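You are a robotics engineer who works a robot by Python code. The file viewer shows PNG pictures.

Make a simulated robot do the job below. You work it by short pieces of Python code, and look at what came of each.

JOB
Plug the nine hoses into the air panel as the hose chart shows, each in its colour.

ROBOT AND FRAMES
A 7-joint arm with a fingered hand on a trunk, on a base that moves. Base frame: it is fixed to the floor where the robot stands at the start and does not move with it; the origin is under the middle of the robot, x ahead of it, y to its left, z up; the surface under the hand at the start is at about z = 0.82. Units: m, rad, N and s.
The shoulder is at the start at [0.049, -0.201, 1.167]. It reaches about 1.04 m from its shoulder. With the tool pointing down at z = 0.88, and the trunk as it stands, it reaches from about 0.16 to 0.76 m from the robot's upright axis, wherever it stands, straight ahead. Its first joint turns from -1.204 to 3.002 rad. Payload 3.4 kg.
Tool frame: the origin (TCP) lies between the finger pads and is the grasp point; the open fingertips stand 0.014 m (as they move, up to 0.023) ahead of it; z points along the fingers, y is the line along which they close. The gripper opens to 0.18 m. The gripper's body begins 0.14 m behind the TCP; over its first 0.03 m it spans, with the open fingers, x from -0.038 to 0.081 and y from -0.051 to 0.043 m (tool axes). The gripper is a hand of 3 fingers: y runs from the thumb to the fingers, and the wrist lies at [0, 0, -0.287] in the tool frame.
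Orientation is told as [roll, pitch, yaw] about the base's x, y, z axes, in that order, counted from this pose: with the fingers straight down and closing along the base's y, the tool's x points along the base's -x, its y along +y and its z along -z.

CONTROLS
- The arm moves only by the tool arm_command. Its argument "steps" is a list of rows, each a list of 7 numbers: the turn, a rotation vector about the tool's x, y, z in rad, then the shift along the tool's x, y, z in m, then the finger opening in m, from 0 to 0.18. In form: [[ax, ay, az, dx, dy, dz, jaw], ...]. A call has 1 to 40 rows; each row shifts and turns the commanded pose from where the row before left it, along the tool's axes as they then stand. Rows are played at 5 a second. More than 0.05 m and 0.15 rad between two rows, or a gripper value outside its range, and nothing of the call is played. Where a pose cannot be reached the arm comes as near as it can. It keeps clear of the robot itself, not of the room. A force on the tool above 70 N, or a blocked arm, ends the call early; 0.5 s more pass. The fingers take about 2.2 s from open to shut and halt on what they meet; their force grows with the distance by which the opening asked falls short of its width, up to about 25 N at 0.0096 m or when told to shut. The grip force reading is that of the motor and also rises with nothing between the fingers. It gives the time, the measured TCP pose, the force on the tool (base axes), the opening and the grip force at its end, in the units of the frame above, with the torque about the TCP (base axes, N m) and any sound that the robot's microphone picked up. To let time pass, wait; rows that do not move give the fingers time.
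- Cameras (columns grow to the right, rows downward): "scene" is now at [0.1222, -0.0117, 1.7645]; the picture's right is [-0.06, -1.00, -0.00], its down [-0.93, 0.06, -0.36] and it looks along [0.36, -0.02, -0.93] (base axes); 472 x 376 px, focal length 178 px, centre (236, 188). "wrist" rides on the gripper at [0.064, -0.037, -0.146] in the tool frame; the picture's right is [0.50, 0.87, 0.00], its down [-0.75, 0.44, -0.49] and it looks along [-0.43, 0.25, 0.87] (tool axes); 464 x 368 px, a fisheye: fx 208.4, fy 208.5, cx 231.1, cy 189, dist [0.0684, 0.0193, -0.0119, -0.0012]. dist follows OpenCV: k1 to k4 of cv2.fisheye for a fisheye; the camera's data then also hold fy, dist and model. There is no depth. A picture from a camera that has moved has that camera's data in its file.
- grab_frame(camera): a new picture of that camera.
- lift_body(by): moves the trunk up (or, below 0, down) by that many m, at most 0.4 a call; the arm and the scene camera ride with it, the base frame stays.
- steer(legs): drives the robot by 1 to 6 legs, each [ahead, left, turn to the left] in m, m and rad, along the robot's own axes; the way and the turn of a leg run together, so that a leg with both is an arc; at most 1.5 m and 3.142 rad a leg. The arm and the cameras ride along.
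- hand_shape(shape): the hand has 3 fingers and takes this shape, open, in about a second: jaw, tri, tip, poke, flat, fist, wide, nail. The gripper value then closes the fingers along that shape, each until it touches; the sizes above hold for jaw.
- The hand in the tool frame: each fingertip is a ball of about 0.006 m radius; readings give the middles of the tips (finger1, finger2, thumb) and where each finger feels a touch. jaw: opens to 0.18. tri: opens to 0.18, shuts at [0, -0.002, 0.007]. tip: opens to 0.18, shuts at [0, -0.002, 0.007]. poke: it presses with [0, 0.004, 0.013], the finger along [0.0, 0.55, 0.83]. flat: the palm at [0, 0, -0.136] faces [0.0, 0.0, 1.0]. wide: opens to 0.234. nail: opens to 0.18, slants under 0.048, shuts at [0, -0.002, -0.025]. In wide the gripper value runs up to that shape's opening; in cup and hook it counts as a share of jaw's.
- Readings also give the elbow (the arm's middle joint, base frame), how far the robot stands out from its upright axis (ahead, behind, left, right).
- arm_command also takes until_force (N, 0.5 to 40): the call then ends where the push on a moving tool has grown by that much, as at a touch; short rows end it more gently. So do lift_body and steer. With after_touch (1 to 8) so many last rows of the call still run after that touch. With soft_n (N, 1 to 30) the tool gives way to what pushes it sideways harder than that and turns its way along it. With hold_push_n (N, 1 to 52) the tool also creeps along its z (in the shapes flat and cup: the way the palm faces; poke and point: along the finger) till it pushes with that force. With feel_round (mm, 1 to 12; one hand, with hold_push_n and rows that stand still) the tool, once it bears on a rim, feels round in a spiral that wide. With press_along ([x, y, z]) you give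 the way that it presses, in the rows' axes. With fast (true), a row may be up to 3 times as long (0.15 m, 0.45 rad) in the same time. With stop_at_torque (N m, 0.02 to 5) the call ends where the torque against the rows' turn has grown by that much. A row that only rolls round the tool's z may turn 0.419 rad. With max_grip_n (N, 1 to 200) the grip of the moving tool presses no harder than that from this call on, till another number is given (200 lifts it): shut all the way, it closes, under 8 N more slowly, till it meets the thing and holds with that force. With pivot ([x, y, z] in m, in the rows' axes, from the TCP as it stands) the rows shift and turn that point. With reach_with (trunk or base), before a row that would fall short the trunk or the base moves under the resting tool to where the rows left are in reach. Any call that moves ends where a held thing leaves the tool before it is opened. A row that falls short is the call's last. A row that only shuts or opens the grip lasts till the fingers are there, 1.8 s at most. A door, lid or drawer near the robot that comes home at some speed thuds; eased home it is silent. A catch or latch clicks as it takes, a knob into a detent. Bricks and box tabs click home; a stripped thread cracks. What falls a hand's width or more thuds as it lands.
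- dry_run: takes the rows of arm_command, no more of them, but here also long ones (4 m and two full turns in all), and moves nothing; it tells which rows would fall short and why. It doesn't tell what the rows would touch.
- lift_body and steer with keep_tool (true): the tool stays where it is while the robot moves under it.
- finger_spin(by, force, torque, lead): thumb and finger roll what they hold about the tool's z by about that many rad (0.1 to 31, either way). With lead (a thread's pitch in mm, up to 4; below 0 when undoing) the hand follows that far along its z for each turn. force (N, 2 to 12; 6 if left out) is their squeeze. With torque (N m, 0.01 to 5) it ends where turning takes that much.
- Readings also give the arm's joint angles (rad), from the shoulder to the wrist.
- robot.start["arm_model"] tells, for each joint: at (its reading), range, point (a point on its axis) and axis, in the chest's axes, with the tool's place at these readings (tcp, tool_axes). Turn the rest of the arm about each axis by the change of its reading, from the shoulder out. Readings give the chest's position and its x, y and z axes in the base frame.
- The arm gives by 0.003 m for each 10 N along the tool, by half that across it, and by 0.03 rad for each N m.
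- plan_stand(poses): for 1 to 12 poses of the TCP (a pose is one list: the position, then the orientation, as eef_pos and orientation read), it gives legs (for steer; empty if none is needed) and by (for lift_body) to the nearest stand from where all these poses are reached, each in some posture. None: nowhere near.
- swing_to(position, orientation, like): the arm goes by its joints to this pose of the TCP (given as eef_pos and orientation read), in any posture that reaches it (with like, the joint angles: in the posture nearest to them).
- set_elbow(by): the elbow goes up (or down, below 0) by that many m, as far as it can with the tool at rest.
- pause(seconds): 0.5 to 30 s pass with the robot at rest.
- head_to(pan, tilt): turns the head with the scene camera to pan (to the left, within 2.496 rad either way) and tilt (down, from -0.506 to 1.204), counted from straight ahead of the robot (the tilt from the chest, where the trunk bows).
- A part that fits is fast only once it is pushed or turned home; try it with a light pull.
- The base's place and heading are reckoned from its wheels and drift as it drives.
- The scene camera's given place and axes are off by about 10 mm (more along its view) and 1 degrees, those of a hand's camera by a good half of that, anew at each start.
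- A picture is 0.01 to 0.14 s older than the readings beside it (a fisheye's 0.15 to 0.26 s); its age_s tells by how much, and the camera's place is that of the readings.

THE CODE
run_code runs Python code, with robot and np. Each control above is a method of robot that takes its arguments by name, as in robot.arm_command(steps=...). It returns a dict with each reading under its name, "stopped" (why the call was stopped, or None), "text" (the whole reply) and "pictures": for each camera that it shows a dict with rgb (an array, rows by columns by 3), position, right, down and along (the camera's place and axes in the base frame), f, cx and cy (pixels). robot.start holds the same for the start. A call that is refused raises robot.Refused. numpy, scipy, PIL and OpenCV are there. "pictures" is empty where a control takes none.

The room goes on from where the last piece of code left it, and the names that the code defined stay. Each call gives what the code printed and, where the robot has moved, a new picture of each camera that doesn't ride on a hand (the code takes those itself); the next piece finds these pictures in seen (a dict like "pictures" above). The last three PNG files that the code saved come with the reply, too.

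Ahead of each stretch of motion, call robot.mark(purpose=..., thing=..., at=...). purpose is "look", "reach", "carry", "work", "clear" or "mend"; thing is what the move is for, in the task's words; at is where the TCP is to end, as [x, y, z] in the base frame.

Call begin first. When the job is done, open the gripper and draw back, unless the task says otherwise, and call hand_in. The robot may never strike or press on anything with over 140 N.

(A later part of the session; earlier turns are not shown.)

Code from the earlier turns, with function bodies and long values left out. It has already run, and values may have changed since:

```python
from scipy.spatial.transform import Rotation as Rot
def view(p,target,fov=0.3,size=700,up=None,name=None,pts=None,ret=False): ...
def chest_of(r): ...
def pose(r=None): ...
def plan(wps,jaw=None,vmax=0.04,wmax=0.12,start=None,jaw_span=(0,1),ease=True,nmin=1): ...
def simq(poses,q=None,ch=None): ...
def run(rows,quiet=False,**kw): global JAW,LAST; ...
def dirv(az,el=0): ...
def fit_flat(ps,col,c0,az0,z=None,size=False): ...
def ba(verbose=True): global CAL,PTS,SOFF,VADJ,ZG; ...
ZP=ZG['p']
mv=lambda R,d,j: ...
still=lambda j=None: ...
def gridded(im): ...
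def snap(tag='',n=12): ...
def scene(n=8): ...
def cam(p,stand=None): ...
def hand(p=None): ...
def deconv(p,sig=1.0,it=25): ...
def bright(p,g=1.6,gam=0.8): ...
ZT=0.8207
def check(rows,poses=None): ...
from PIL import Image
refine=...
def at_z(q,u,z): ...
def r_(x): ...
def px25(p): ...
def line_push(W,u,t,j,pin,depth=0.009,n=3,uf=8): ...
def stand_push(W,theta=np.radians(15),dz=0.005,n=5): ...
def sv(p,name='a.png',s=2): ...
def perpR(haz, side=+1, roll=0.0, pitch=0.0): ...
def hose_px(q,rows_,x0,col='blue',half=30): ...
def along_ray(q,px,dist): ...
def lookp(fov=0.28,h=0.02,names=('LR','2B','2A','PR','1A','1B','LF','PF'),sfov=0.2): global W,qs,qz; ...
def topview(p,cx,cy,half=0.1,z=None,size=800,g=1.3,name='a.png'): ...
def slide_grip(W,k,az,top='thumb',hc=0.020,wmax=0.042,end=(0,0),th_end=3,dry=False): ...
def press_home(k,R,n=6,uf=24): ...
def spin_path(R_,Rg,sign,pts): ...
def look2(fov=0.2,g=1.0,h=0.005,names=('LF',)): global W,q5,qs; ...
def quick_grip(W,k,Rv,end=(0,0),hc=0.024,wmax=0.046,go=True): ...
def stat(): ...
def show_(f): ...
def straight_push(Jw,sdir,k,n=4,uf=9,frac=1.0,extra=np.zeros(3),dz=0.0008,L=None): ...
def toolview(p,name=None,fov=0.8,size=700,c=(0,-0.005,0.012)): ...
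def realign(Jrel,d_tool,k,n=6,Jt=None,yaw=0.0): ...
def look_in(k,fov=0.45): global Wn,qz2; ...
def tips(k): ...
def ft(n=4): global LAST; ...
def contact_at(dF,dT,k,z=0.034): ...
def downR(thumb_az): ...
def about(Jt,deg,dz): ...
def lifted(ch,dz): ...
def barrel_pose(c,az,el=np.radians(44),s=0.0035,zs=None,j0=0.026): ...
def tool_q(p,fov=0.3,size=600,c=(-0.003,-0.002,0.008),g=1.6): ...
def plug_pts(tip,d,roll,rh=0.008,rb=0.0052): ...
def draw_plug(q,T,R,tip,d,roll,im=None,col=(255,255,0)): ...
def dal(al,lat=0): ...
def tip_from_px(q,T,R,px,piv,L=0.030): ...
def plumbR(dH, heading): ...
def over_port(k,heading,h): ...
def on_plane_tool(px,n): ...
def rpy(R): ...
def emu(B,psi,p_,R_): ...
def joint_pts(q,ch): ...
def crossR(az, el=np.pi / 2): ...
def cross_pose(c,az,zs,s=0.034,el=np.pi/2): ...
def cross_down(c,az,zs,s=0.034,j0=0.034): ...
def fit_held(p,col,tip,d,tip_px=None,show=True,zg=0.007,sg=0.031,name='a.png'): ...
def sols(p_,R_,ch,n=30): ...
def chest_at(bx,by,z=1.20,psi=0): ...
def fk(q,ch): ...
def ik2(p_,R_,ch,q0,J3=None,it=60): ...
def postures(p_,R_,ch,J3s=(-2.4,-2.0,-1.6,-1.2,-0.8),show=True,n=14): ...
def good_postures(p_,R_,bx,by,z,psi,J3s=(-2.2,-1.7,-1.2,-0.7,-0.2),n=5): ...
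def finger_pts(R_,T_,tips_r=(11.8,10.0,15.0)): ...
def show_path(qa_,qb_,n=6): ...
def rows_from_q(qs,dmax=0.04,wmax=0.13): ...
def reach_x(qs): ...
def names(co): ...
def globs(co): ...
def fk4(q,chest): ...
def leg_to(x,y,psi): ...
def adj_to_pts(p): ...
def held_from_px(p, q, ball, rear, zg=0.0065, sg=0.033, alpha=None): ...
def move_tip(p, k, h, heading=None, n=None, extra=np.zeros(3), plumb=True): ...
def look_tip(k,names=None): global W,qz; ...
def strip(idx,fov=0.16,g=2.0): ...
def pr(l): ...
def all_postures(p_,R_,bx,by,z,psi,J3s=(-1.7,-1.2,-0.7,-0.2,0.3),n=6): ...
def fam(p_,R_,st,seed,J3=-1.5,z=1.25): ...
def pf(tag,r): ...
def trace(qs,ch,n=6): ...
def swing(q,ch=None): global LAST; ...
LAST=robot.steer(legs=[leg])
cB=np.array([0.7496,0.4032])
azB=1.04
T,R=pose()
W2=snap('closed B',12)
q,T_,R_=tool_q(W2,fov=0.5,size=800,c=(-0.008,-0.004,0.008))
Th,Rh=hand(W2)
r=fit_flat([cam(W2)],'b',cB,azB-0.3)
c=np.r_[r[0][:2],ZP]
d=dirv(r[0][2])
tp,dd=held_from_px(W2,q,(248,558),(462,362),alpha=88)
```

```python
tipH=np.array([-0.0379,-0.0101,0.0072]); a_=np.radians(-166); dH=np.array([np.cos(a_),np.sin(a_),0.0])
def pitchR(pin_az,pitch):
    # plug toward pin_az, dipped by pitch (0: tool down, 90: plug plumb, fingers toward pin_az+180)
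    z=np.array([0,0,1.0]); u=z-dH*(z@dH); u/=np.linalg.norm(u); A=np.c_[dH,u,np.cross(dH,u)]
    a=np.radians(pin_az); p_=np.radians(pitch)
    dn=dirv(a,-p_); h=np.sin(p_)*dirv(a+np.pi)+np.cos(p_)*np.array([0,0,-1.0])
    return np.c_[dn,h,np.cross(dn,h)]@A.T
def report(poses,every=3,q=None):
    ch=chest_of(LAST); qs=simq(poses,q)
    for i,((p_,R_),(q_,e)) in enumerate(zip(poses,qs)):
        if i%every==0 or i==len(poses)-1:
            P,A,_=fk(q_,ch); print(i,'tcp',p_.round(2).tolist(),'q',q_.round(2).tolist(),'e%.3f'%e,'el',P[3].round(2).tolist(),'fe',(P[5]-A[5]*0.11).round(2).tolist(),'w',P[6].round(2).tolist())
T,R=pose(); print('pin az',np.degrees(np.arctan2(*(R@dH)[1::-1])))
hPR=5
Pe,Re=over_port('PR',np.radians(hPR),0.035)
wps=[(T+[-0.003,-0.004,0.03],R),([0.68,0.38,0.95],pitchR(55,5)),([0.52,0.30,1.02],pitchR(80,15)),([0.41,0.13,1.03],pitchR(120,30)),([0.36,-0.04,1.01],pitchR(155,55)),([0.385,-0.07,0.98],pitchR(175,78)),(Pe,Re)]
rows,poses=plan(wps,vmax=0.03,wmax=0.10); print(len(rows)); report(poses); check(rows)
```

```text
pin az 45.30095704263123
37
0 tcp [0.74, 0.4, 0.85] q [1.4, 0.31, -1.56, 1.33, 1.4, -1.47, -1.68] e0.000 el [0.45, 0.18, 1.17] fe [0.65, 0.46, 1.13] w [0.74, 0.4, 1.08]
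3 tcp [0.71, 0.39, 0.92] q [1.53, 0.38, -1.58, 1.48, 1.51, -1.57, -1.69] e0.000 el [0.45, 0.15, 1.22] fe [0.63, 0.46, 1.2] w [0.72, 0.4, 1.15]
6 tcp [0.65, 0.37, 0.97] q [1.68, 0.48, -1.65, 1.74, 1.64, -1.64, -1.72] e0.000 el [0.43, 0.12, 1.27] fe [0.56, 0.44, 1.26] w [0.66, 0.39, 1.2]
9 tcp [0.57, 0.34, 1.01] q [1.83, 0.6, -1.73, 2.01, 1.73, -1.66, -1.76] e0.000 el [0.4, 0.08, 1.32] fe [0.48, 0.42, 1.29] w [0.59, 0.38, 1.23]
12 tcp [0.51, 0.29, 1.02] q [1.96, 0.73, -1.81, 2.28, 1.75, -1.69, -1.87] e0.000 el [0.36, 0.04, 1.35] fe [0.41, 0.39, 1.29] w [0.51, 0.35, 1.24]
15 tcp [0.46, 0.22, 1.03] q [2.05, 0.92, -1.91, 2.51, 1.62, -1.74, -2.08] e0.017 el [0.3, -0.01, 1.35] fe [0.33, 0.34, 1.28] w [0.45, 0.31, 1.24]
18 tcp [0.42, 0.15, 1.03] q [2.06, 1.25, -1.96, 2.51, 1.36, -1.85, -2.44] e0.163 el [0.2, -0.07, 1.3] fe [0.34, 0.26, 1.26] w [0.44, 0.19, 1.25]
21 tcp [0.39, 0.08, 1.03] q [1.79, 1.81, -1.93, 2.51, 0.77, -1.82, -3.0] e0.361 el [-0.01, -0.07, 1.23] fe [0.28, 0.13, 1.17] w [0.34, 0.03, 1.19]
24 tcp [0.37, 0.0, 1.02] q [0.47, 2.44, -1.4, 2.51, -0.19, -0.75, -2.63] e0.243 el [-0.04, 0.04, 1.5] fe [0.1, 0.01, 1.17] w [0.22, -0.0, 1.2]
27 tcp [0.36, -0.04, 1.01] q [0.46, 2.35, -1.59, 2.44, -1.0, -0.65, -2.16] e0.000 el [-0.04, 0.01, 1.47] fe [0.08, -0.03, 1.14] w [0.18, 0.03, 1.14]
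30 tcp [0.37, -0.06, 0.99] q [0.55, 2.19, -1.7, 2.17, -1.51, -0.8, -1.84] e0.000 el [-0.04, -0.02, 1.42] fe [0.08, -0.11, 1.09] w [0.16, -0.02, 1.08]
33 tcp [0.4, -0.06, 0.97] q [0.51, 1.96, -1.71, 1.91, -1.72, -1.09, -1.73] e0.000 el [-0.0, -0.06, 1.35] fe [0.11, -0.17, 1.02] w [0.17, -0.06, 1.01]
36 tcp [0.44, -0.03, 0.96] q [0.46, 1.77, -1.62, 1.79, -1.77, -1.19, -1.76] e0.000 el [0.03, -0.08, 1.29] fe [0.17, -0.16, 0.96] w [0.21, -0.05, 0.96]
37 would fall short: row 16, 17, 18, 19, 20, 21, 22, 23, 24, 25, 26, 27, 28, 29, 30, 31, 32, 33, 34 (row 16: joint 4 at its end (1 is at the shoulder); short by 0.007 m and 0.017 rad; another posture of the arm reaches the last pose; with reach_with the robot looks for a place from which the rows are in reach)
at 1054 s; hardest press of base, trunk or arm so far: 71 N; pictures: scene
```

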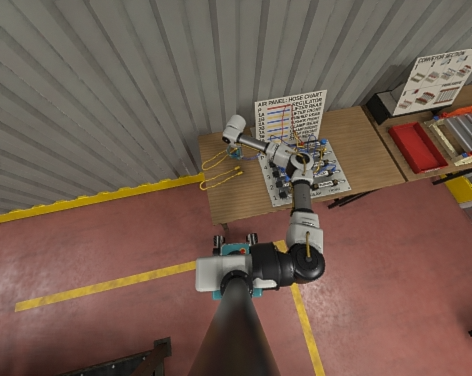

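```python
def report2(poses,q,ch,every=3):
    qs=simq(poses,q,ch)
    for i,((p_,R_),(q_,e)) in enumerate(zip(poses,qs)):
        if i%every==0 or i==len(poses)-1:
            P,A,_=fk(q_,ch); print(i,'tcp',p_.round(2).tolist(),'q',q_.round(2).tolist(),'e%.3f'%e,'el',P[3].round(2).tolist(),'fe',(P[5]-A[5]*0.11).round(2).tolist(),'w',P[6].round(2).tolist())
    return qs[-1][0]
def ride(p_,R_,a,b):
    M=Rz3(b[2]-a[2]); return np.array([b[0],b[1],0])+M@(p_-[a[0],a[1],0]),M@R_
Rz3=lambda a: Rot.from_rotvec([0,0,a]).as_matrix()
A_=LAST['robot x, y, heading']
w1=(np.array([0.66,0.37,0.99]),pitchR(75,8))
rows1,poses1=plan([(T+[-0.003,-0.004,0.03],R),w1],vmax=0.03,wmax=0.10); q1=report2(poses1,np.array(LAST['joint angles']),chest_of(LAST))
for B_ in [(-0.22,0.33,-0.05),(-0.2,0.40,-0.2)]:
    p2,R2=ride(*w1,A_,B_); print('--',B_,p2.round(3))
    for hPR in (-10,15):
        Pe,Re=over_port('PR',np.radians(hPR),0.035)
        rows2,poses2=plan([([0.33,0.08,1.0],pitchR(120,40)),([0.36,-0.02,0.98],pitchR(160+hPR,72)),(Pe,Re)],start=(p2,R2),vmax=0.03,wmax=0.10)
        print('h',hPR); report2(poses2,q1,chest_at(B_[0],B_[1],1.25,B_[2]),4)
```

```text
0 tcp [0.74, 0.4, 0.84] q [1.4, 0.31, -1.56, 1.33, 1.39, -1.46, -1.68] e0.000 el [0.45, 0.18, 1.17] fe [0.65, 0.46, 1.13] w [0.74, 0.4, 1.08]
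3 tcp [0.73, 0.39, 0.91] q [1.52, 0.35, -1.58, 1.43, 1.49, -1.56, -1.79] e0.000 el [0.45, 0.16, 1.22] fe [0.64, 0.46, 1.2] w [0.73, 0.4, 1.14]
6 tcp [0.68, 0.38, 0.97] q [1.67, 0.42, -1.64, 1.61, 1.61, -1.63, -1.94] e0.000 el [0.44, 0.14, 1.27] fe [0.59, 0.46, 1.25] w [0.69, 0.4, 1.2]
8 tcp [0.66, 0.37, 0.99] q [1.74, 0.45, -1.69, 1.7, 1.67, -1.64, -1.98] e0.000 el [0.43, 0.13, 1.3] fe [0.57, 0.45, 1.27] w [0.67, 0.4, 1.22]
-- (-0.22, 0.33, -0.05) [0.36  0.226 0.99 ]
h -10
0 tcp [0.36, 0.22, 0.99] q [1.76, 0.47, -1.72, 1.74, 1.67, -1.63, -1.99] e0.000 el [0.15, -0.03, 1.3] fe [0.26, 0.3, 1.27] w [0.36, 0.26, 1.22]
4 tcp [0.34, 0.16, 1.0] q [1.88, 0.52, -1.89, 1.93, 1.56, -1.66, -2.15] e0.000 el [0.13, -0.05, 1.34] fe [0.21, 0.29, 1.25] w [0.32, 0.24, 1.21]
8 tcp [0.33, 0.1, 1.0] q [1.96, 0.57, -2.07, 2.14, 1.33, -1.68, -2.32] e0.000 el [0.11, -0.07, 1.35] fe [0.15, 0.25, 1.2] w [0.27, 0.22, 1.19]
12 tcp [0.33, 0.04, 1.0] q [1.94, 0.7, -2.29, 2.33, 0.85, -1.73, -2.42] e0.000 el [0.09, -0.11, 1.33] fe [0.09, 0.18, 1.13] w [0.22, 0.17, 1.14]
16 tcp [0.35, -0.01, 0.98] q [1.69, 0.94, -2.37, 2.32, 0.09, -1.73, -2.66] e0.000 el [0.03, -0.18, 1.25] fe [0.07, 0.1, 1.02] w [0.18, 0.11, 1.08]
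20 tcp [0.4, -0.03, 0.97] q [1.35, 1.09, -2.18, 2.05, -0.54, -1.41, -2.73] e0.000 el [-0.03, -0.21, 1.18] fe [0.1, 0.01, 0.92] w [0.18, 0.05, 1.0]
23 tcp [0.44, -0.03, 0.96] q [1.17, 1.09, -1.99, 1.79, -0.83, -1.18, -2.6] e0.000 el [-0.04, -0.2, 1.15] fe [0.15, -0.05, 0.88] w [0.21, 0.01, 0.96]
h 15
0 tcp [0.36, 0.22, 0.99] q [1.76, 0.47, -1.72, 1.74, 1.67, -1.63, -1.99] e0.000 el [0.15, -0.03, 1.3] fe [0.26, 0.3, 1.27] w [0.36, 0.26, 1.22]
4 tcp [0.34, 0.15, 1.0] q [1.88, 0.53, -1.89, 1.94, 1.55, -1.66, -2.17] e0.000 el [0.13, -0.05, 1.34] fe [0.21, 0.28, 1.24] w [0.32, 0.24, 1.21]
8 tcp [0.33, 0.1, 1.0] q [1.95, 0.58, -2.08, 2.15, 1.32, -1.68, -2.33] e0.000 el [0.11, -0.07, 1.35] fe [0.15, 0.25, 1.2] w [0.27, 0.22, 1.19]
12 tcp [0.33, 0.05, 1.0] q [1.94, 0.76, -2.26, 2.37, 0.81, -1.68, -2.49] e0.000 el [0.07, -0.13, 1.33] fe [0.09, 0.17, 1.14] w [0.21, 0.17, 1.15]
16 tcp [0.34, 0.01, 0.99] q [1.71, 1.1, -2.3, 2.42, 0.1, -1.51, -2.82] e0.000 el [-0.02, -0.21, 1.25] fe [0.05, 0.08, 1.05] w [0.16, 0.09, 1.11]
20 tcp [0.36, -0.02, 0.98] q [1.4, 1.37, -2.13, 2.24, -0.49, -1.0, -2.93] e0.000 el [-0.12, -0.24, 1.22] fe [0.05, -0.03, 0.98] w [0.14, 0.01, 1.06]
24 tcp [0.42, -0.03, 0.96] q [1.12, 1.32, -1.81, 1.73, -1.36, -0.65, -2.18] e0.000 el [-0.11, -0.24, 1.19] fe [0.15, -0.18, 0.94] w [0.19, -0.07, 0.98]
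26 tcp [0.44, -0.03, 0.96] q [1.06, 1.25, -1.71, 1.56, -1.65, -0.65, -1.9] e0.000 el [-0.09, -0.23, 1.17] fe [0.19, -0.21, 0.95] w [0.22, -0.09, 0.96]
-- (-0.2, 0.4, -0.2) [0.358 0.211 0.99 ]
h -10
0 tcp [0.36, 0.21, 0.99] q [1.76, 0.47, -1.72, 1.74, 1.67, -1.62, -1.99] e0.000 el [0.11, -0.01, 1.3] fe [0.27, 0.3, 1.27] w [0.37, 0.24, 1.22]
4 tcp [0.34, 0.16, 1.0] q [1.86, 0.5, -1.87, 1.91, 1.55, -1.64, -2.18] e0.000 el [0.1, -0.02, 1.33] fe [0.22, 0.3, 1.25] w [0.33, 0.24, 1.22]
8 tcp [0.33, 0.11, 1.0] q [1.93, 0.55, -2.03, 2.09, 1.33, -1.64, -2.38] e0.000 el [0.08, -0.04, 1.35] fe [0.17, 0.27, 1.21] w [0.28, 0.23, 1.2]
12 tcp [0.33, 0.06, 1.0] q [1.94, 0.67, -2.22, 2.27, 0.91, -1.64, -2.53] e0.000 el [0.05, -0.07, 1.34] fe [0.11, 0.22, 1.15] w [0.23, 0.19, 1.16]
16 tcp [0.35, -0.0, 0.99] q [1.75, 0.92, -2.34, 2.29, 0.18, -1.59, -2.72] e0.000 el [-0.02, -0.13, 1.27] fe [0.07, 0.13, 1.04] w [0.18, 0.12, 1.1]
20 tcp [0.38, -0.02, 0.97] q [1.43, 1.09, -2.21, 2.06, -0.47, -1.29, -2.77] e0.000 el [-0.08, -0.16, 1.2] fe [0.08, 0.04, 0.94] w [0.17, 0.06, 1.02]
24 tcp [0.44, -0.03, 0.96] q [1.18, 1.05, -1.95, 1.67, -0.95, -0.99, -2.5] e0.000 el [-0.08, -0.15, 1.15] fe [0.15, -0.06, 0.89] w [0.21, 0.01, 0.96]
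h 15
0 tcp [0.36, 0.21, 0.99] q [1.76, 0.47, -1.72, 1.73, 1.66, -1.62, -1.99] e0.000 el [0.11, -0.01, 1.3] fe [0.27, 0.3, 1.27] w [0.37, 0.24, 1.22]
4 tcp [0.34, 0.16, 1.0] q [1.86, 0.5, -1.87, 1.9, 1.55, -1.64, -2.19] e0.000 el [0.09, -0.02, 1.33] fe [0.23, 0.3, 1.25] w [0.33, 0.24, 1.21]
8 tcp [0.33, 0.11, 1.0] q [1.93, 0.56, -2.03, 2.08, 1.33, -1.64, -2.38] e0.000 el [0.08, -0.04, 1.35] fe [0.17, 0.27, 1.21] w [0.29, 0.22, 1.2]
12 tcp [0.33, 0.07, 1.0] q [1.95, 0.68, -2.19, 2.27, 0.96, -1.61, -2.55] e0.000 el [0.04, -0.08, 1.34] fe [0.11, 0.22, 1.16] w [0.23, 0.19, 1.17]
16 tcp [0.34, 0.02, 0.99] q [1.81, 0.98, -2.29, 2.37, 0.32, -1.47, -2.81] e0.000 el [-0.04, -0.14, 1.28] fe [0.06, 0.13, 1.08] w [0.18, 0.13, 1.13]
20 tcp [0.35, -0.01, 0.99] q [1.58, 1.28, -2.21, 2.25, -0.26, -1.02, -2.99] e0.000 el [-0.15, -0.18, 1.23] fe [0.05, 0.03, 1.01] w [0.14, 0.04, 1.08]
24 tcp [0.38, -0.03, 0.97] q [1.27, 1.34, -1.91, 1.86, -1.08, -0.54, -2.44] e0.000 el [-0.18, -0.18, 1.2] fe [0.09, -0.13, 0.97] w [0.15, -0.03, 1.02]
28 tcp [0.44, -0.03, 0.96] q [1.16, 1.15, -1.72, 1.41, -1.96, -0.6, -1.57] e0.000 el [-0.11, -0.16, 1.17] fe [0.19, -0.21, 0.98] w [0.22, -0.09, 0.96]
at 1054 s; hardest press of base, trunk or arm so far: 71 N; pictures: none, as the robot has not moved
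```

```python
robot.mark(purpose='carry',thing='free plug of the blue 2A hose to PUSHER REAR',at=[0.44,-0.03,0.92])
if check(rows1): run(rows1+[still()]*2,quiet=True); stat()
W=snap('lifted B',12)
Image.fromarray(np.asarray(bright(cam(W),1.3)['rgb']).astype(np.uint8)).resize((928,736),Image.BICUBIC).save('b.png')
q,T_,R_=tool_q(W,fov=0.4,size=800,c=tipH-dH*0.02,g=1.3); Image.fromarray(draw_plug(q,T_,R_,tipH,dH,0.0)).save('a.png')
```

```text
9 every row is in reach
None w 0.0175 6.8 F [0.07, 0.18, -0.19] [[0.0083, 0.006, 0.0056], [-0.0081, 0.0074, 0.0045], [0.0005, -0.0144, 0.0071]] touch [[0.0029, 0.0061, 0.0049], [-0.007, 0.0041, 0.0055], [-0.0009, -0.0103, 0.0058]] pinch [0.6608 0.37   0.9823] None
at 1057 s; hardest press of base, trunk or arm so far: 71 N; pictures: scene, b.png, a.png
```

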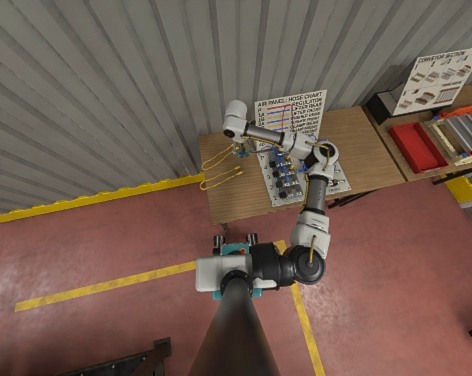

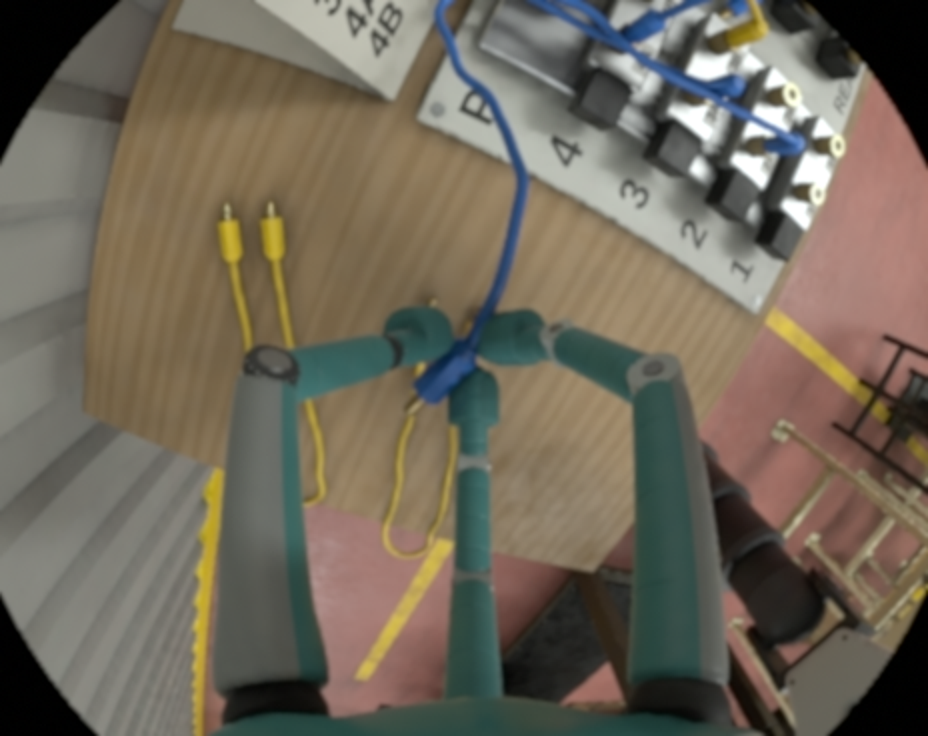

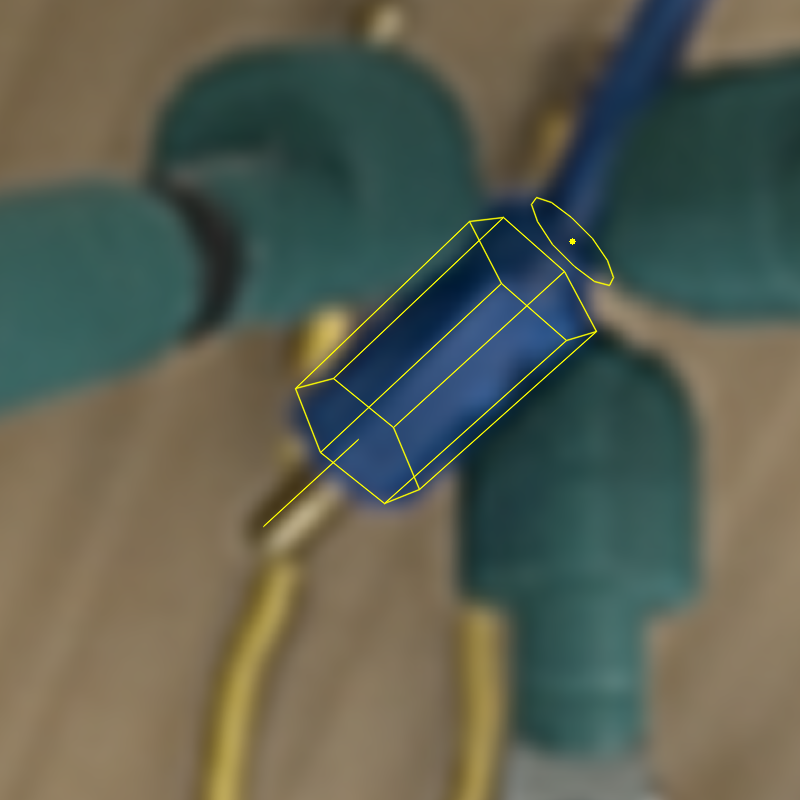

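```python
ST2=(-0.22,0.33,-0.05)
leg=leg_to(*ST2); print(leg)
LAST=robot.steer(legs=[leg],until_force=4); print(LAST['text'])
CUR=8; SOFF[8]=np.zeros(3)
W=snap('stepped back',12)
Image.fromarray(np.asarray(bright(cam(W),1.3)['rgb']).astype(np.uint8)).resize((1392,1104),Image.BICUBIC).save('a.png')
S=scene(12); view(cam(S),[0.55,0.15,0.9],fov=0.8,size=900,name='b.png')
```

```text
[-0.29162969325068744, -0.18927754602241478, 0.041999999999999996]
clock: 1065.2
eef_pos: [0.3671, 0.2269, 0.9893]
orientation: [0.041, 0.139, 1.602]
contact_force: [2.7, -0.1, -1.7]
wrist_torque: [-0.03, -0.02, 0.08]
gripper_width: 0.0163
grasp_force: 9.7
shape: jaw
fingertips: [[0.0107, 0.0031, 0.0062], [-0.004, 0.0078, 0.0054], [0.0005, -0.0144, 0.0071]]
touch: [[0.0056, 0.0046, 0.0066], [-0.0039, 0.0038, 0.0042], [0.0004, -0.0109, 0.0075]]
joint angles: [1.602, 0.443, -1.496, 1.7, 1.555, -1.789, -1.972]
elbow: [0.1525, -0.0256, 1.2517]
trunk travel left (down, up): [-0.354, 0.188]
robot x, y, heading: [-0.2186, 0.3352, -0.057]
stands out: [0.664, 0.276, 0.25, 0.409]
chest position: [-0.2033, 0.3293, 1.2482]
chest axes: [[0.9977, -0.0557, -0.0382], [0.0558, 0.9984, 0.003], [0.038, -0.0051, 0.9993]]
head pan, tilt: [-0.065, 1.201]
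hardest press of base, trunk or arm so far: 71 N
stops so far: 1
stopped in leg 1: the force on the tool changed by as much as was asked; the commanded pose now lies on the row's line, as far along as the tool got
at 1065 s; hardest press of base, trunk or arm so far: 71 N; pictures: scene, a.png, b.png
```

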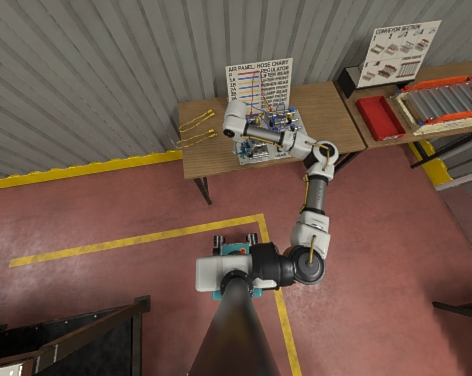

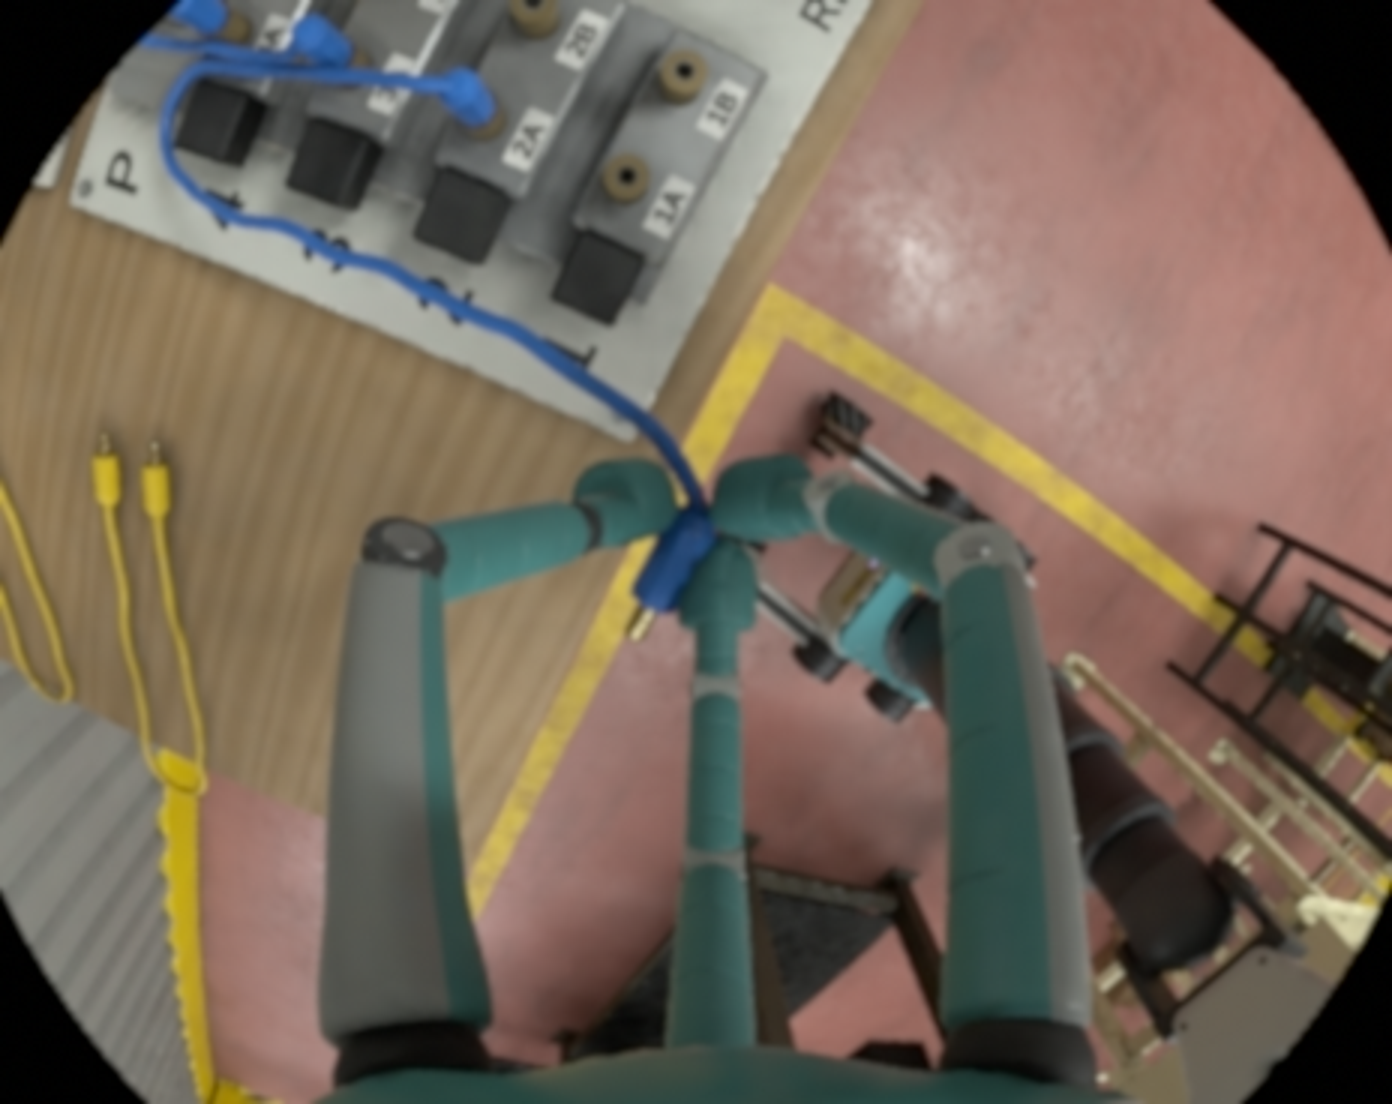

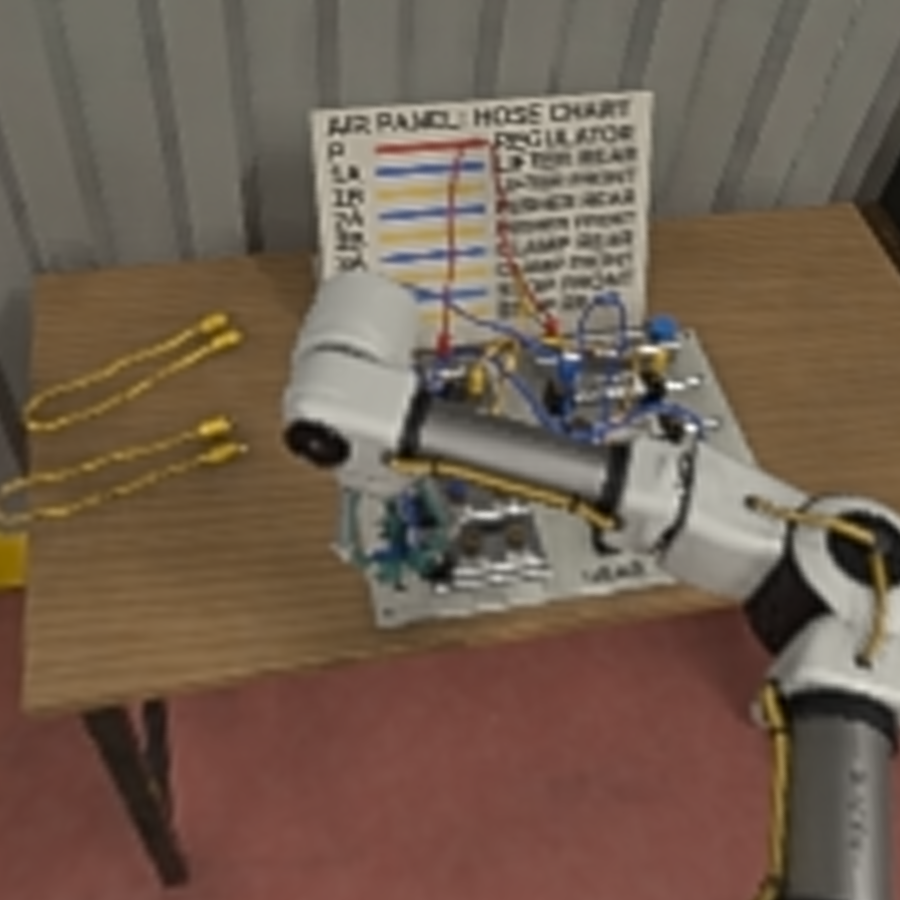

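```python
view(bright(deconv(cam(W),1.0,10),1.5),[0.62,0.18,0.87],fov=0.7,size=1000,name='a.png')
print(LAST['fingertips'])
refine(W,['1A','1B','2B'],search=0.012)
q,T_,R_=tool_q(W,fov=0.4,size=800,c=tipH-dH*0.02,g=1.5); Image.fromarray(draw_plug(q,T_,R_,tipH,dH,0.0)).save('b.png')
```

```text
[[0.0107, 0.0031, 0.0062], [-0.004, 0.0078, 0.0054], [0.0005, -0.0144, 0.0071]]
ports ['1A', '1B'] adj [-3.9 -4.6  0.1 -1.5  1.4 -0.5] rms px 0.07
at 1065 s; hardest press of base, trunk or arm so far: 71 N; pictures: a.png, b.png
```

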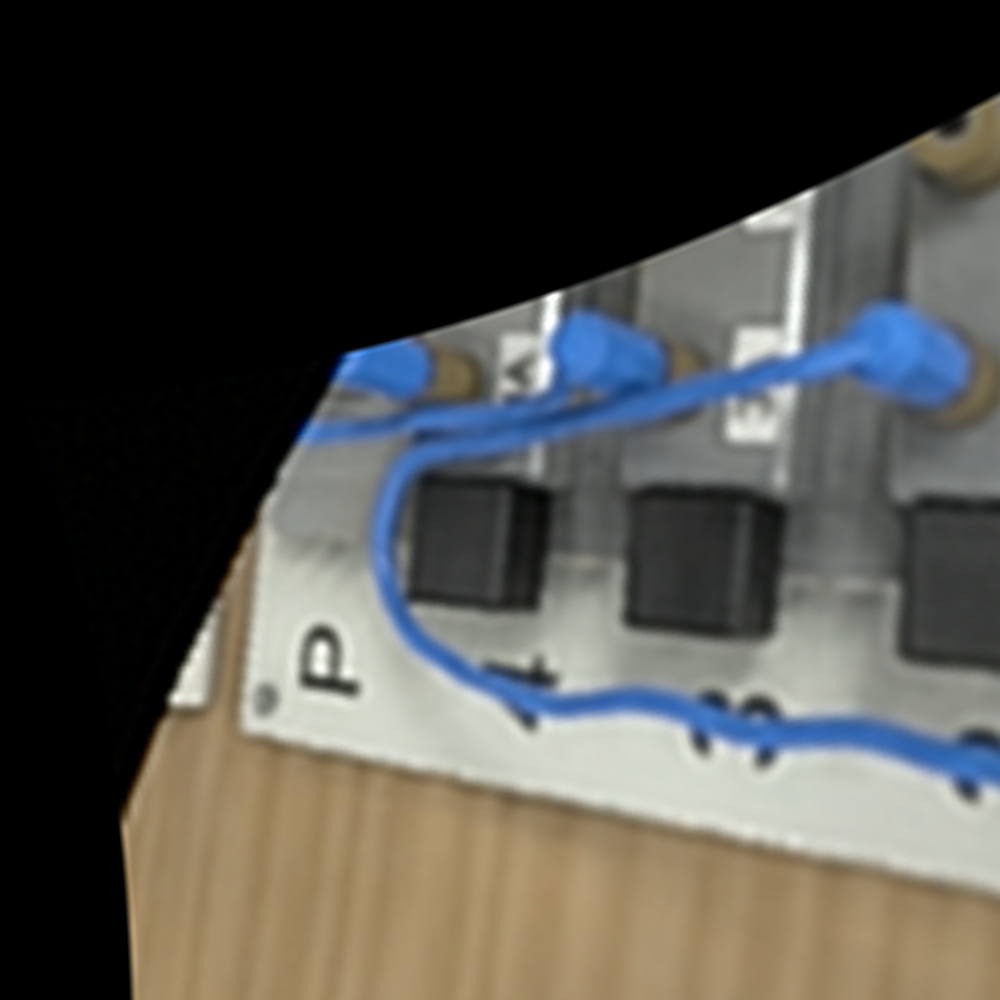

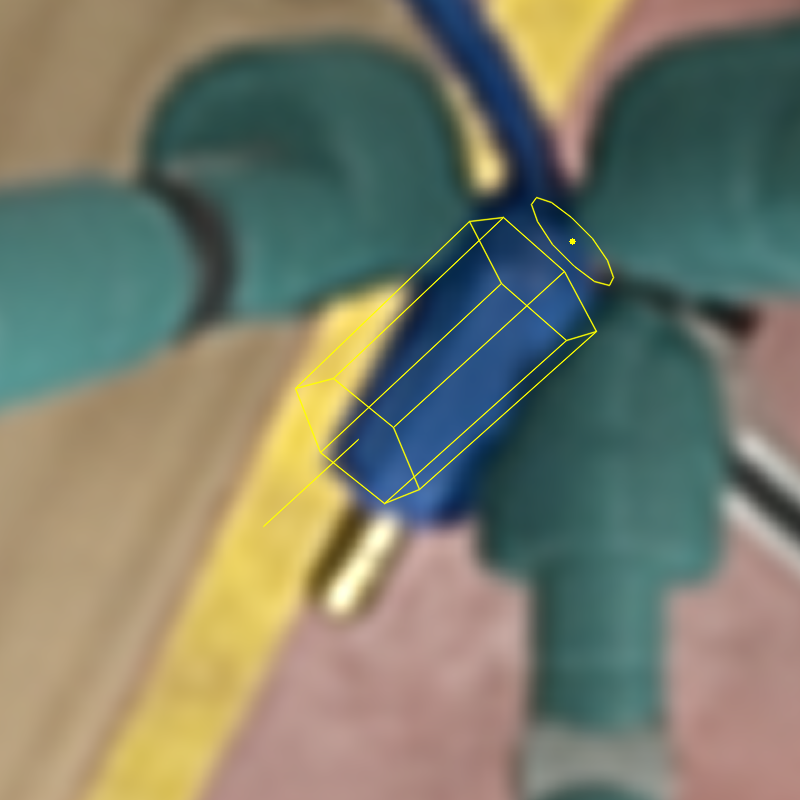

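```python
T,R=pose()
Ry=lambda a: Rot.from_rotvec([0,np.radians(a),0]).as_matrix()
wps=[([0.44,0.24,1.03],Ry(-10)@pitchR(85,8)),([0.52,0.25,1.10],Ry(-22)@pitchR(95,8)),([0.545,0.25,1.15],Ry(-28)@pitchR(100,8))]
rows,poses=plan(wps,vmax=0.02,wmax=0.08); report(poses)
robot.mark(purpose='mend',thing='lift the blue hose off solenoid 4',at=[0.545,0.25,1.15])
if check(rows):
    run(rows[:7],quiet=True); stat()
    if np.linalg.norm(LAST['contact_force'])<2.5: run(rows[7:]+[still()]*2,quiet=True,until_force=3); stat()
W=snap('unhook',12)
Image.fromarray(np.asarray(bright(cam(W),1.3)['rgb']).astype(np.uint8)).resize((1392,1104),Image.BICUBIC).save('a.png')
```

```text
0 tcp [0.37, 0.23, 0.99] q [1.65, 0.44, -1.56, 1.68, 1.58, -1.73, -2.0] e0.000 el [0.15, -0.02, 1.27] fe [0.28, 0.31, 1.27] w [0.38, 0.26, 1.22]
3 tcp [0.42, 0.24, 1.02] q [1.76, 0.4, -1.67, 1.62, 1.56, -1.61, -2.09] e0.000 el [0.16, -0.01, 1.3] fe [0.29, 0.32, 1.28] w [0.4, 0.27, 1.24]
6 tcp [0.46, 0.24, 1.05] q [1.82, 0.36, -1.71, 1.56, 1.51, -1.54, -2.2] e0.000 el [0.16, 0.01, 1.32] fe [0.3, 0.33, 1.3] w [0.41, 0.28, 1.27]
9 tcp [0.51, 0.25, 1.08] q [1.86, 0.33, -1.73, 1.49, 1.44, -1.49, -2.31] e0.000 el [0.16, 0.02, 1.34] fe [0.32, 0.34, 1.31] w [0.43, 0.28, 1.3]
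12 tcp [0.54, 0.25, 1.13] q [1.91, 0.32, -1.73, 1.46, 1.38, -1.45, -2.4] e0.000 el [0.16, 0.02, 1.35] fe [0.32, 0.34, 1.33] w [0.43, 0.28, 1.34]
14 tcp [0.55, 0.25, 1.15] q [1.93, 0.32, -1.73, 1.46, 1.36, -1.44, -2.43] e0.000 el [0.15, 0.02, 1.36] fe [0.32, 0.34, 1.34] w [0.43, 0.28, 1.35]
15 every row is in reach
None w 0.0147 6.4 F [0.0, -0.6, -0.7] [[0.0093, 0.0062, 0.0059], [-0.0046, 0.0089, 0.0062], [-0.0001, -0.0133, 0.0071]] touch [[0.0041, 0.0056, 0.005], [-0.0041, 0.0054, 0.0058], [-0.0003, -0.0087, 0.0071]] pinch [0.4677 0.2433 1.0406] None
None w 0.0148 7.0 F [0.19, -0.21, 0.08] [[0.0084, 0.0063, 0.0066], [-0.0046, 0.0089, 0.0062], [-0.0001, -0.0133, 0.0071]] touch [[0.0034, 0.0059, 0.0051], [-0.0046, 0.0056, 0.0067], [0.0004, -0.0084, 0.0069]] pinch [0.5484 0.2498 1.1452] None
at 1073 s; hardest press of base, trunk or arm so far: 71 N; pictures: scene, a.png
```

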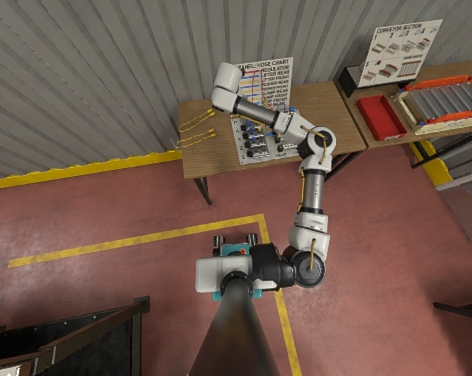

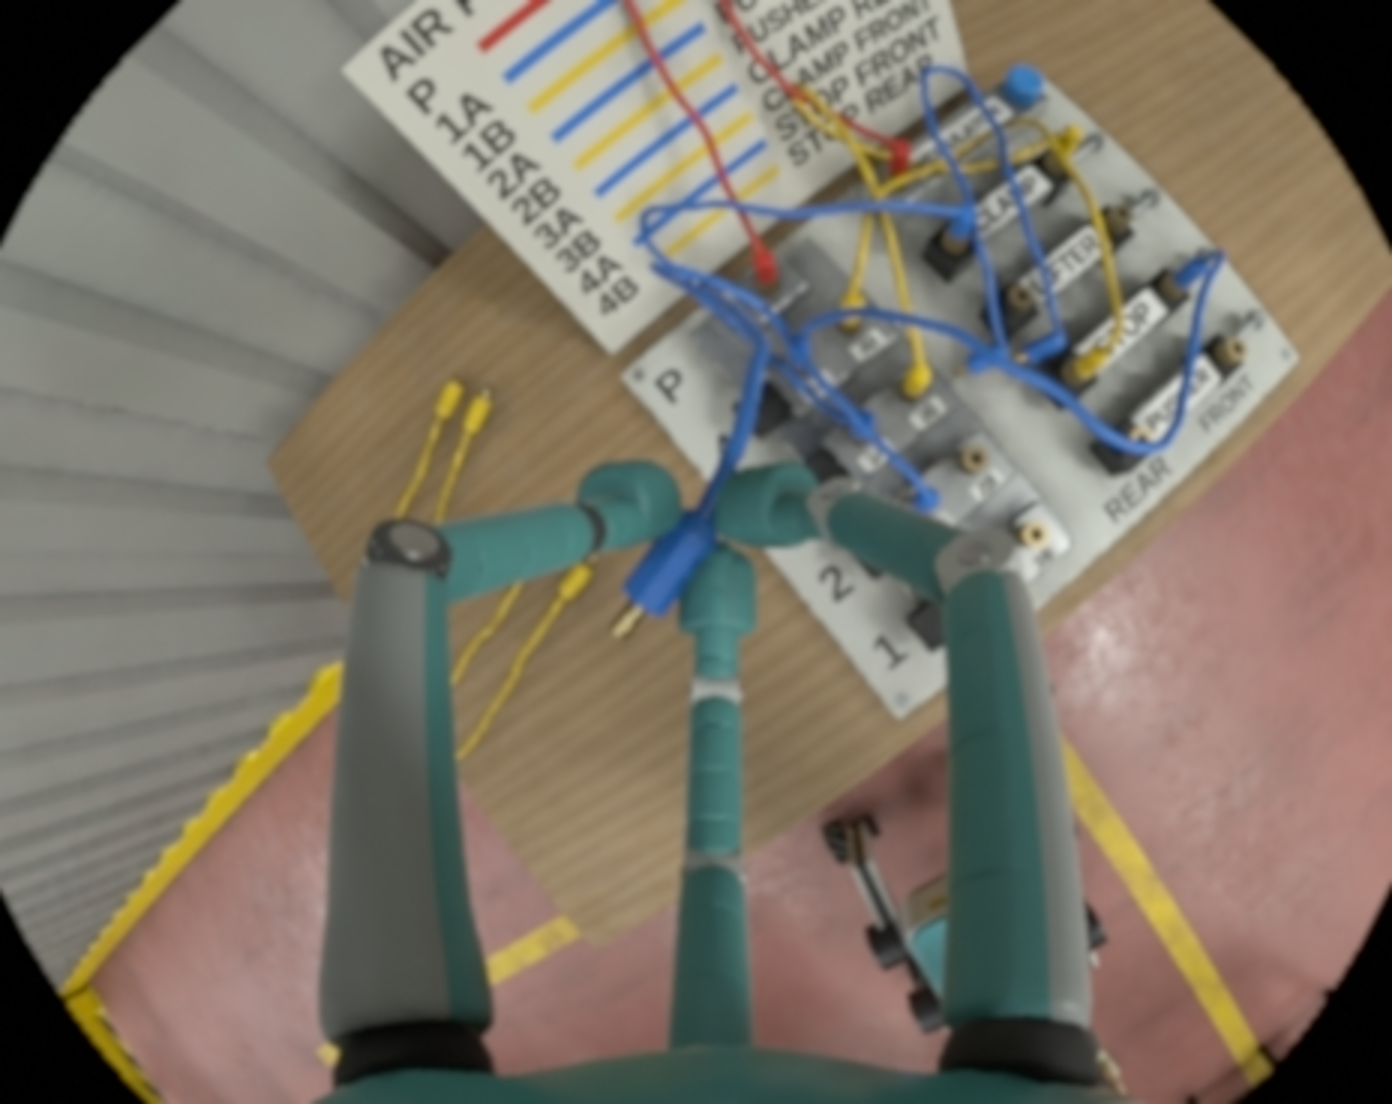

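```python
view(bright(deconv(cam(W),1.0,10),1.4),[0.66,0.17,0.95],fov=0.6,size=900,name='a.png')
q,T_,R_=tool_q(W,fov=0.4,size=800,c=tipH-dH*0.02,g=1.3); Image.fromarray(draw_plug(q,T_,R_,tipH,dH,0.0,im=gridded(np.ascontiguousarray(np.asarray(q['rgb']).astype(np.uint8))))).save('b.png'); qh=q
hPR=15
Pe,Re=over_port('PR',np.radians(hPR),0.04)
wps=[([0.44,0.22,1.19],Ry(-15)@pitchR(105,8)),([0.31,0.13,1.17],pitchR(120,12)),([0.25,-0.03,1.13],pitchR(140,20)),([0.27,-0.16,1.07],pitchR(165,42)),([0.34,-0.13,1.0],pitchR(188,72)),(Pe,Re)]
rows,poses=plan(wps,vmax=0.03,wmax=0.10); report(poses); check(rows)
```

```text
0 tcp [0.54, 0.25, 1.16] q [1.85, 0.33, -1.57, 1.47, 1.28, -1.57, -2.47] e0.000 el [0.16, 0.02, 1.33] fe [0.32, 0.34, 1.35] w [0.43, 0.28, 1.36]
3 tcp [0.46, 0.23, 1.19] q [2.0, 0.41, -1.61, 1.58, 1.55, -1.65, -2.51] e0.000 el [0.13, -0.01, 1.38] fe [0.28, 0.32, 1.41] w [0.39, 0.26, 1.4]
6 tcp [0.38, 0.19, 1.19] q [2.09, 0.54, -1.64, 1.77, 1.75, -1.71, -2.59] e0.000 el [0.1, -0.05, 1.4] fe [0.22, 0.28, 1.43] w [0.33, 0.23, 1.41]
9 tcp [0.32, 0.14, 1.17] q [2.13, 0.7, -1.66, 1.94, 1.86, -1.77, -2.73] e0.000 el [0.06, -0.1, 1.4] fe [0.18, 0.23, 1.43] w [0.29, 0.18, 1.4]
12 tcp [0.27, 0.06, 1.15] q [2.15, 0.94, -1.68, 2.17, 1.78, -1.78, -2.92] e0.000 el [0.0, -0.17, 1.37] fe [0.13, 0.16, 1.4] w [0.23, 0.11, 1.38]
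15 tcp [0.25, -0.02, 1.13] q [2.09, 1.2, -1.65, 2.32, 1.61, -1.79, -3.0] e0.063 el [-0.06, -0.22, 1.32] fe [0.09, 0.1, 1.37] w [0.19, 0.03, 1.35]
18 tcp [0.25, -0.1, 1.11] q [2.12, 1.49, -1.81, 2.42, 1.29, -1.59, -3.0] e0.179 el [-0.16, -0.25, 1.27] fe [0.06, 0.03, 1.3] w [0.15, -0.05, 1.31]
21 tcp [0.27, -0.16, 1.07] q [1.66, 1.73, -1.58, 2.43, 1.0, -1.19, -3.0] e0.276 el [-0.25, -0.25, 1.24] fe [0.04, -0.03, 1.23] w [0.12, -0.12, 1.25]
24 tcp [0.29, -0.15, 1.04] q [0.25, 2.09, -0.86, 2.24, -0.25, -0.32, -2.77] e0.000 el [-0.23, -0.21, 1.41] fe [0.0, -0.19, 1.14] w [0.1, -0.14, 1.18]
27 tcp [0.33, -0.14, 1.01] q [0.62, 1.79, -1.16, 1.98, -1.15, -0.22, -2.22] e0.000 el [-0.24, -0.25, 1.29] fe [0.05, -0.26, 1.08] w [0.11, -0.16, 1.1]
30 tcp [0.38, -0.09, 0.98] q [0.71, 1.53, -1.25, 1.77, -1.67, -0.38, -1.87] e0.000 el [-0.18, -0.25, 1.21] fe [0.13, -0.26, 1.02] w [0.16, -0.14, 1.02]
33 tcp [0.44, -0.04, 0.96] q [0.71, 1.3, -1.23, 1.62, -1.76, -0.49, -1.89] e0.000 el [-0.13, -0.23, 1.14] fe [0.19, -0.22, 0.96] w [0.21, -0.1, 0.97]
34 tcp [0.44, -0.03, 0.96] q [0.72, 1.27, -1.23, 1.6, -1.78, -0.51, -1.88] e0.000 el [-0.12, -0.23, 1.14] fe [0.19, -0.21, 0.95] w [0.22, -0.09, 0.96]
35 would fall short: row 15, 16, 17, 18, 19, 20, 21, 22, 25, 26, 27, 28, 29, 30 (row 15: joint 6, 7 at its end (1 is at the shoulder); short by 0.015 m and 0.035 rad; another posture of the arm reaches the last pose; with reach_with the robot looks for a place from which the rows are in reach)
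at 1073 s; hardest press of base, trunk or arm so far: 71 N; pictures: scene, a.png, b.png
```

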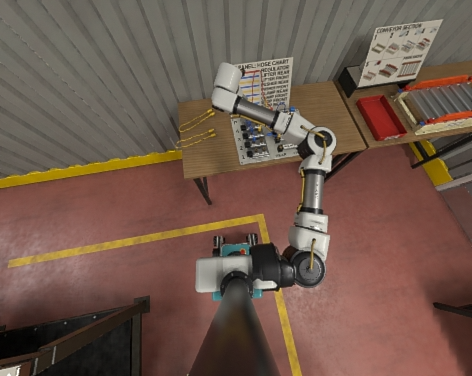

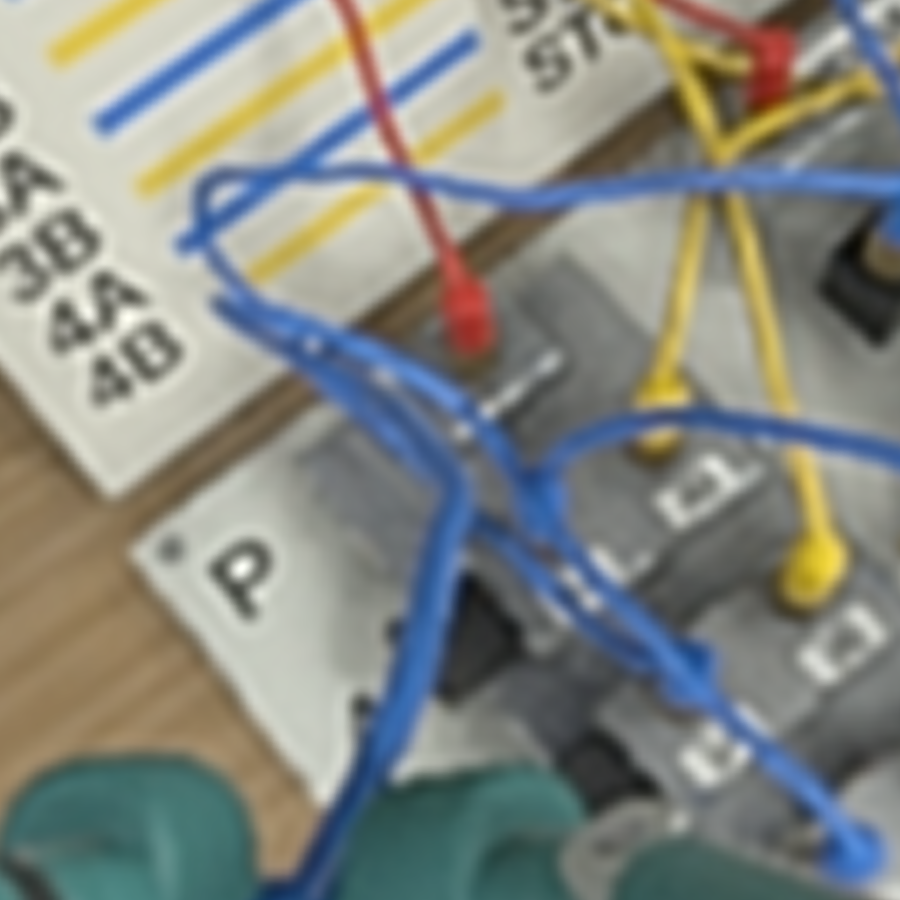

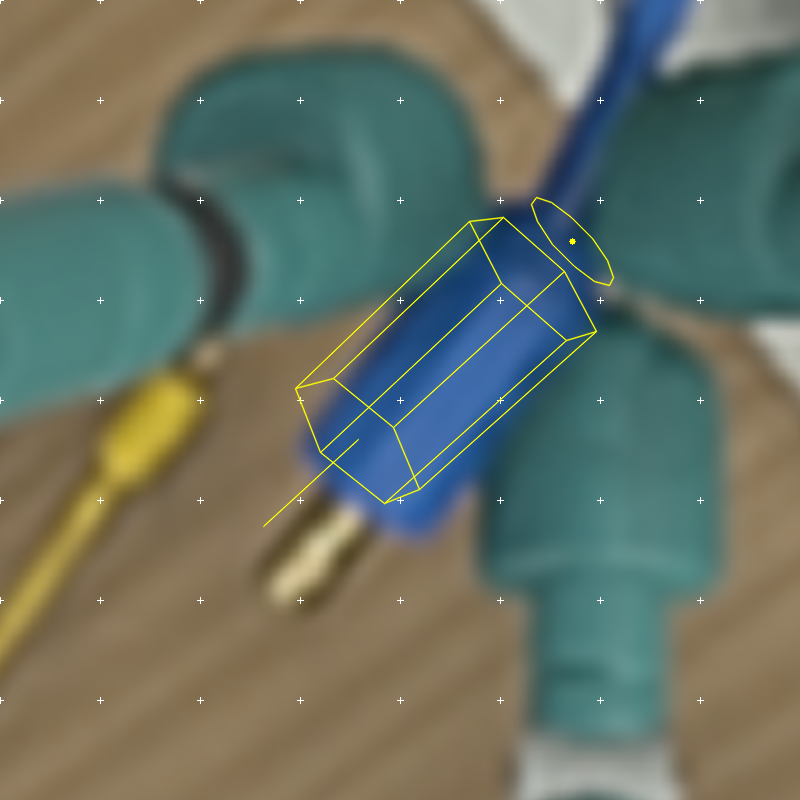

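```python
tp,dd=held_from_px(W,qh,(293,578),(535,268))
tp2,dd2=fit_held(W,'b',tp,dd,name='b.png')
Image.fromarray(draw_plug(qh,T_,R_,tp,dd,0.0)).save('a.png')
```

```text
tip [-34.6  -8.2  -7.1] az -167.9 alpha 114.3 tip-port [ 87.7 312.4 267.1] dir [-0.306  0.94   0.152]
tip [-39.7  -6.2   0.5] dir [-0.967 -0.143 -0.21 ] az -171.6 alpha 102.1
at 1073 s; hardest press of base, trunk or arm so far: 71 N; pictures: b.png, a.png
```

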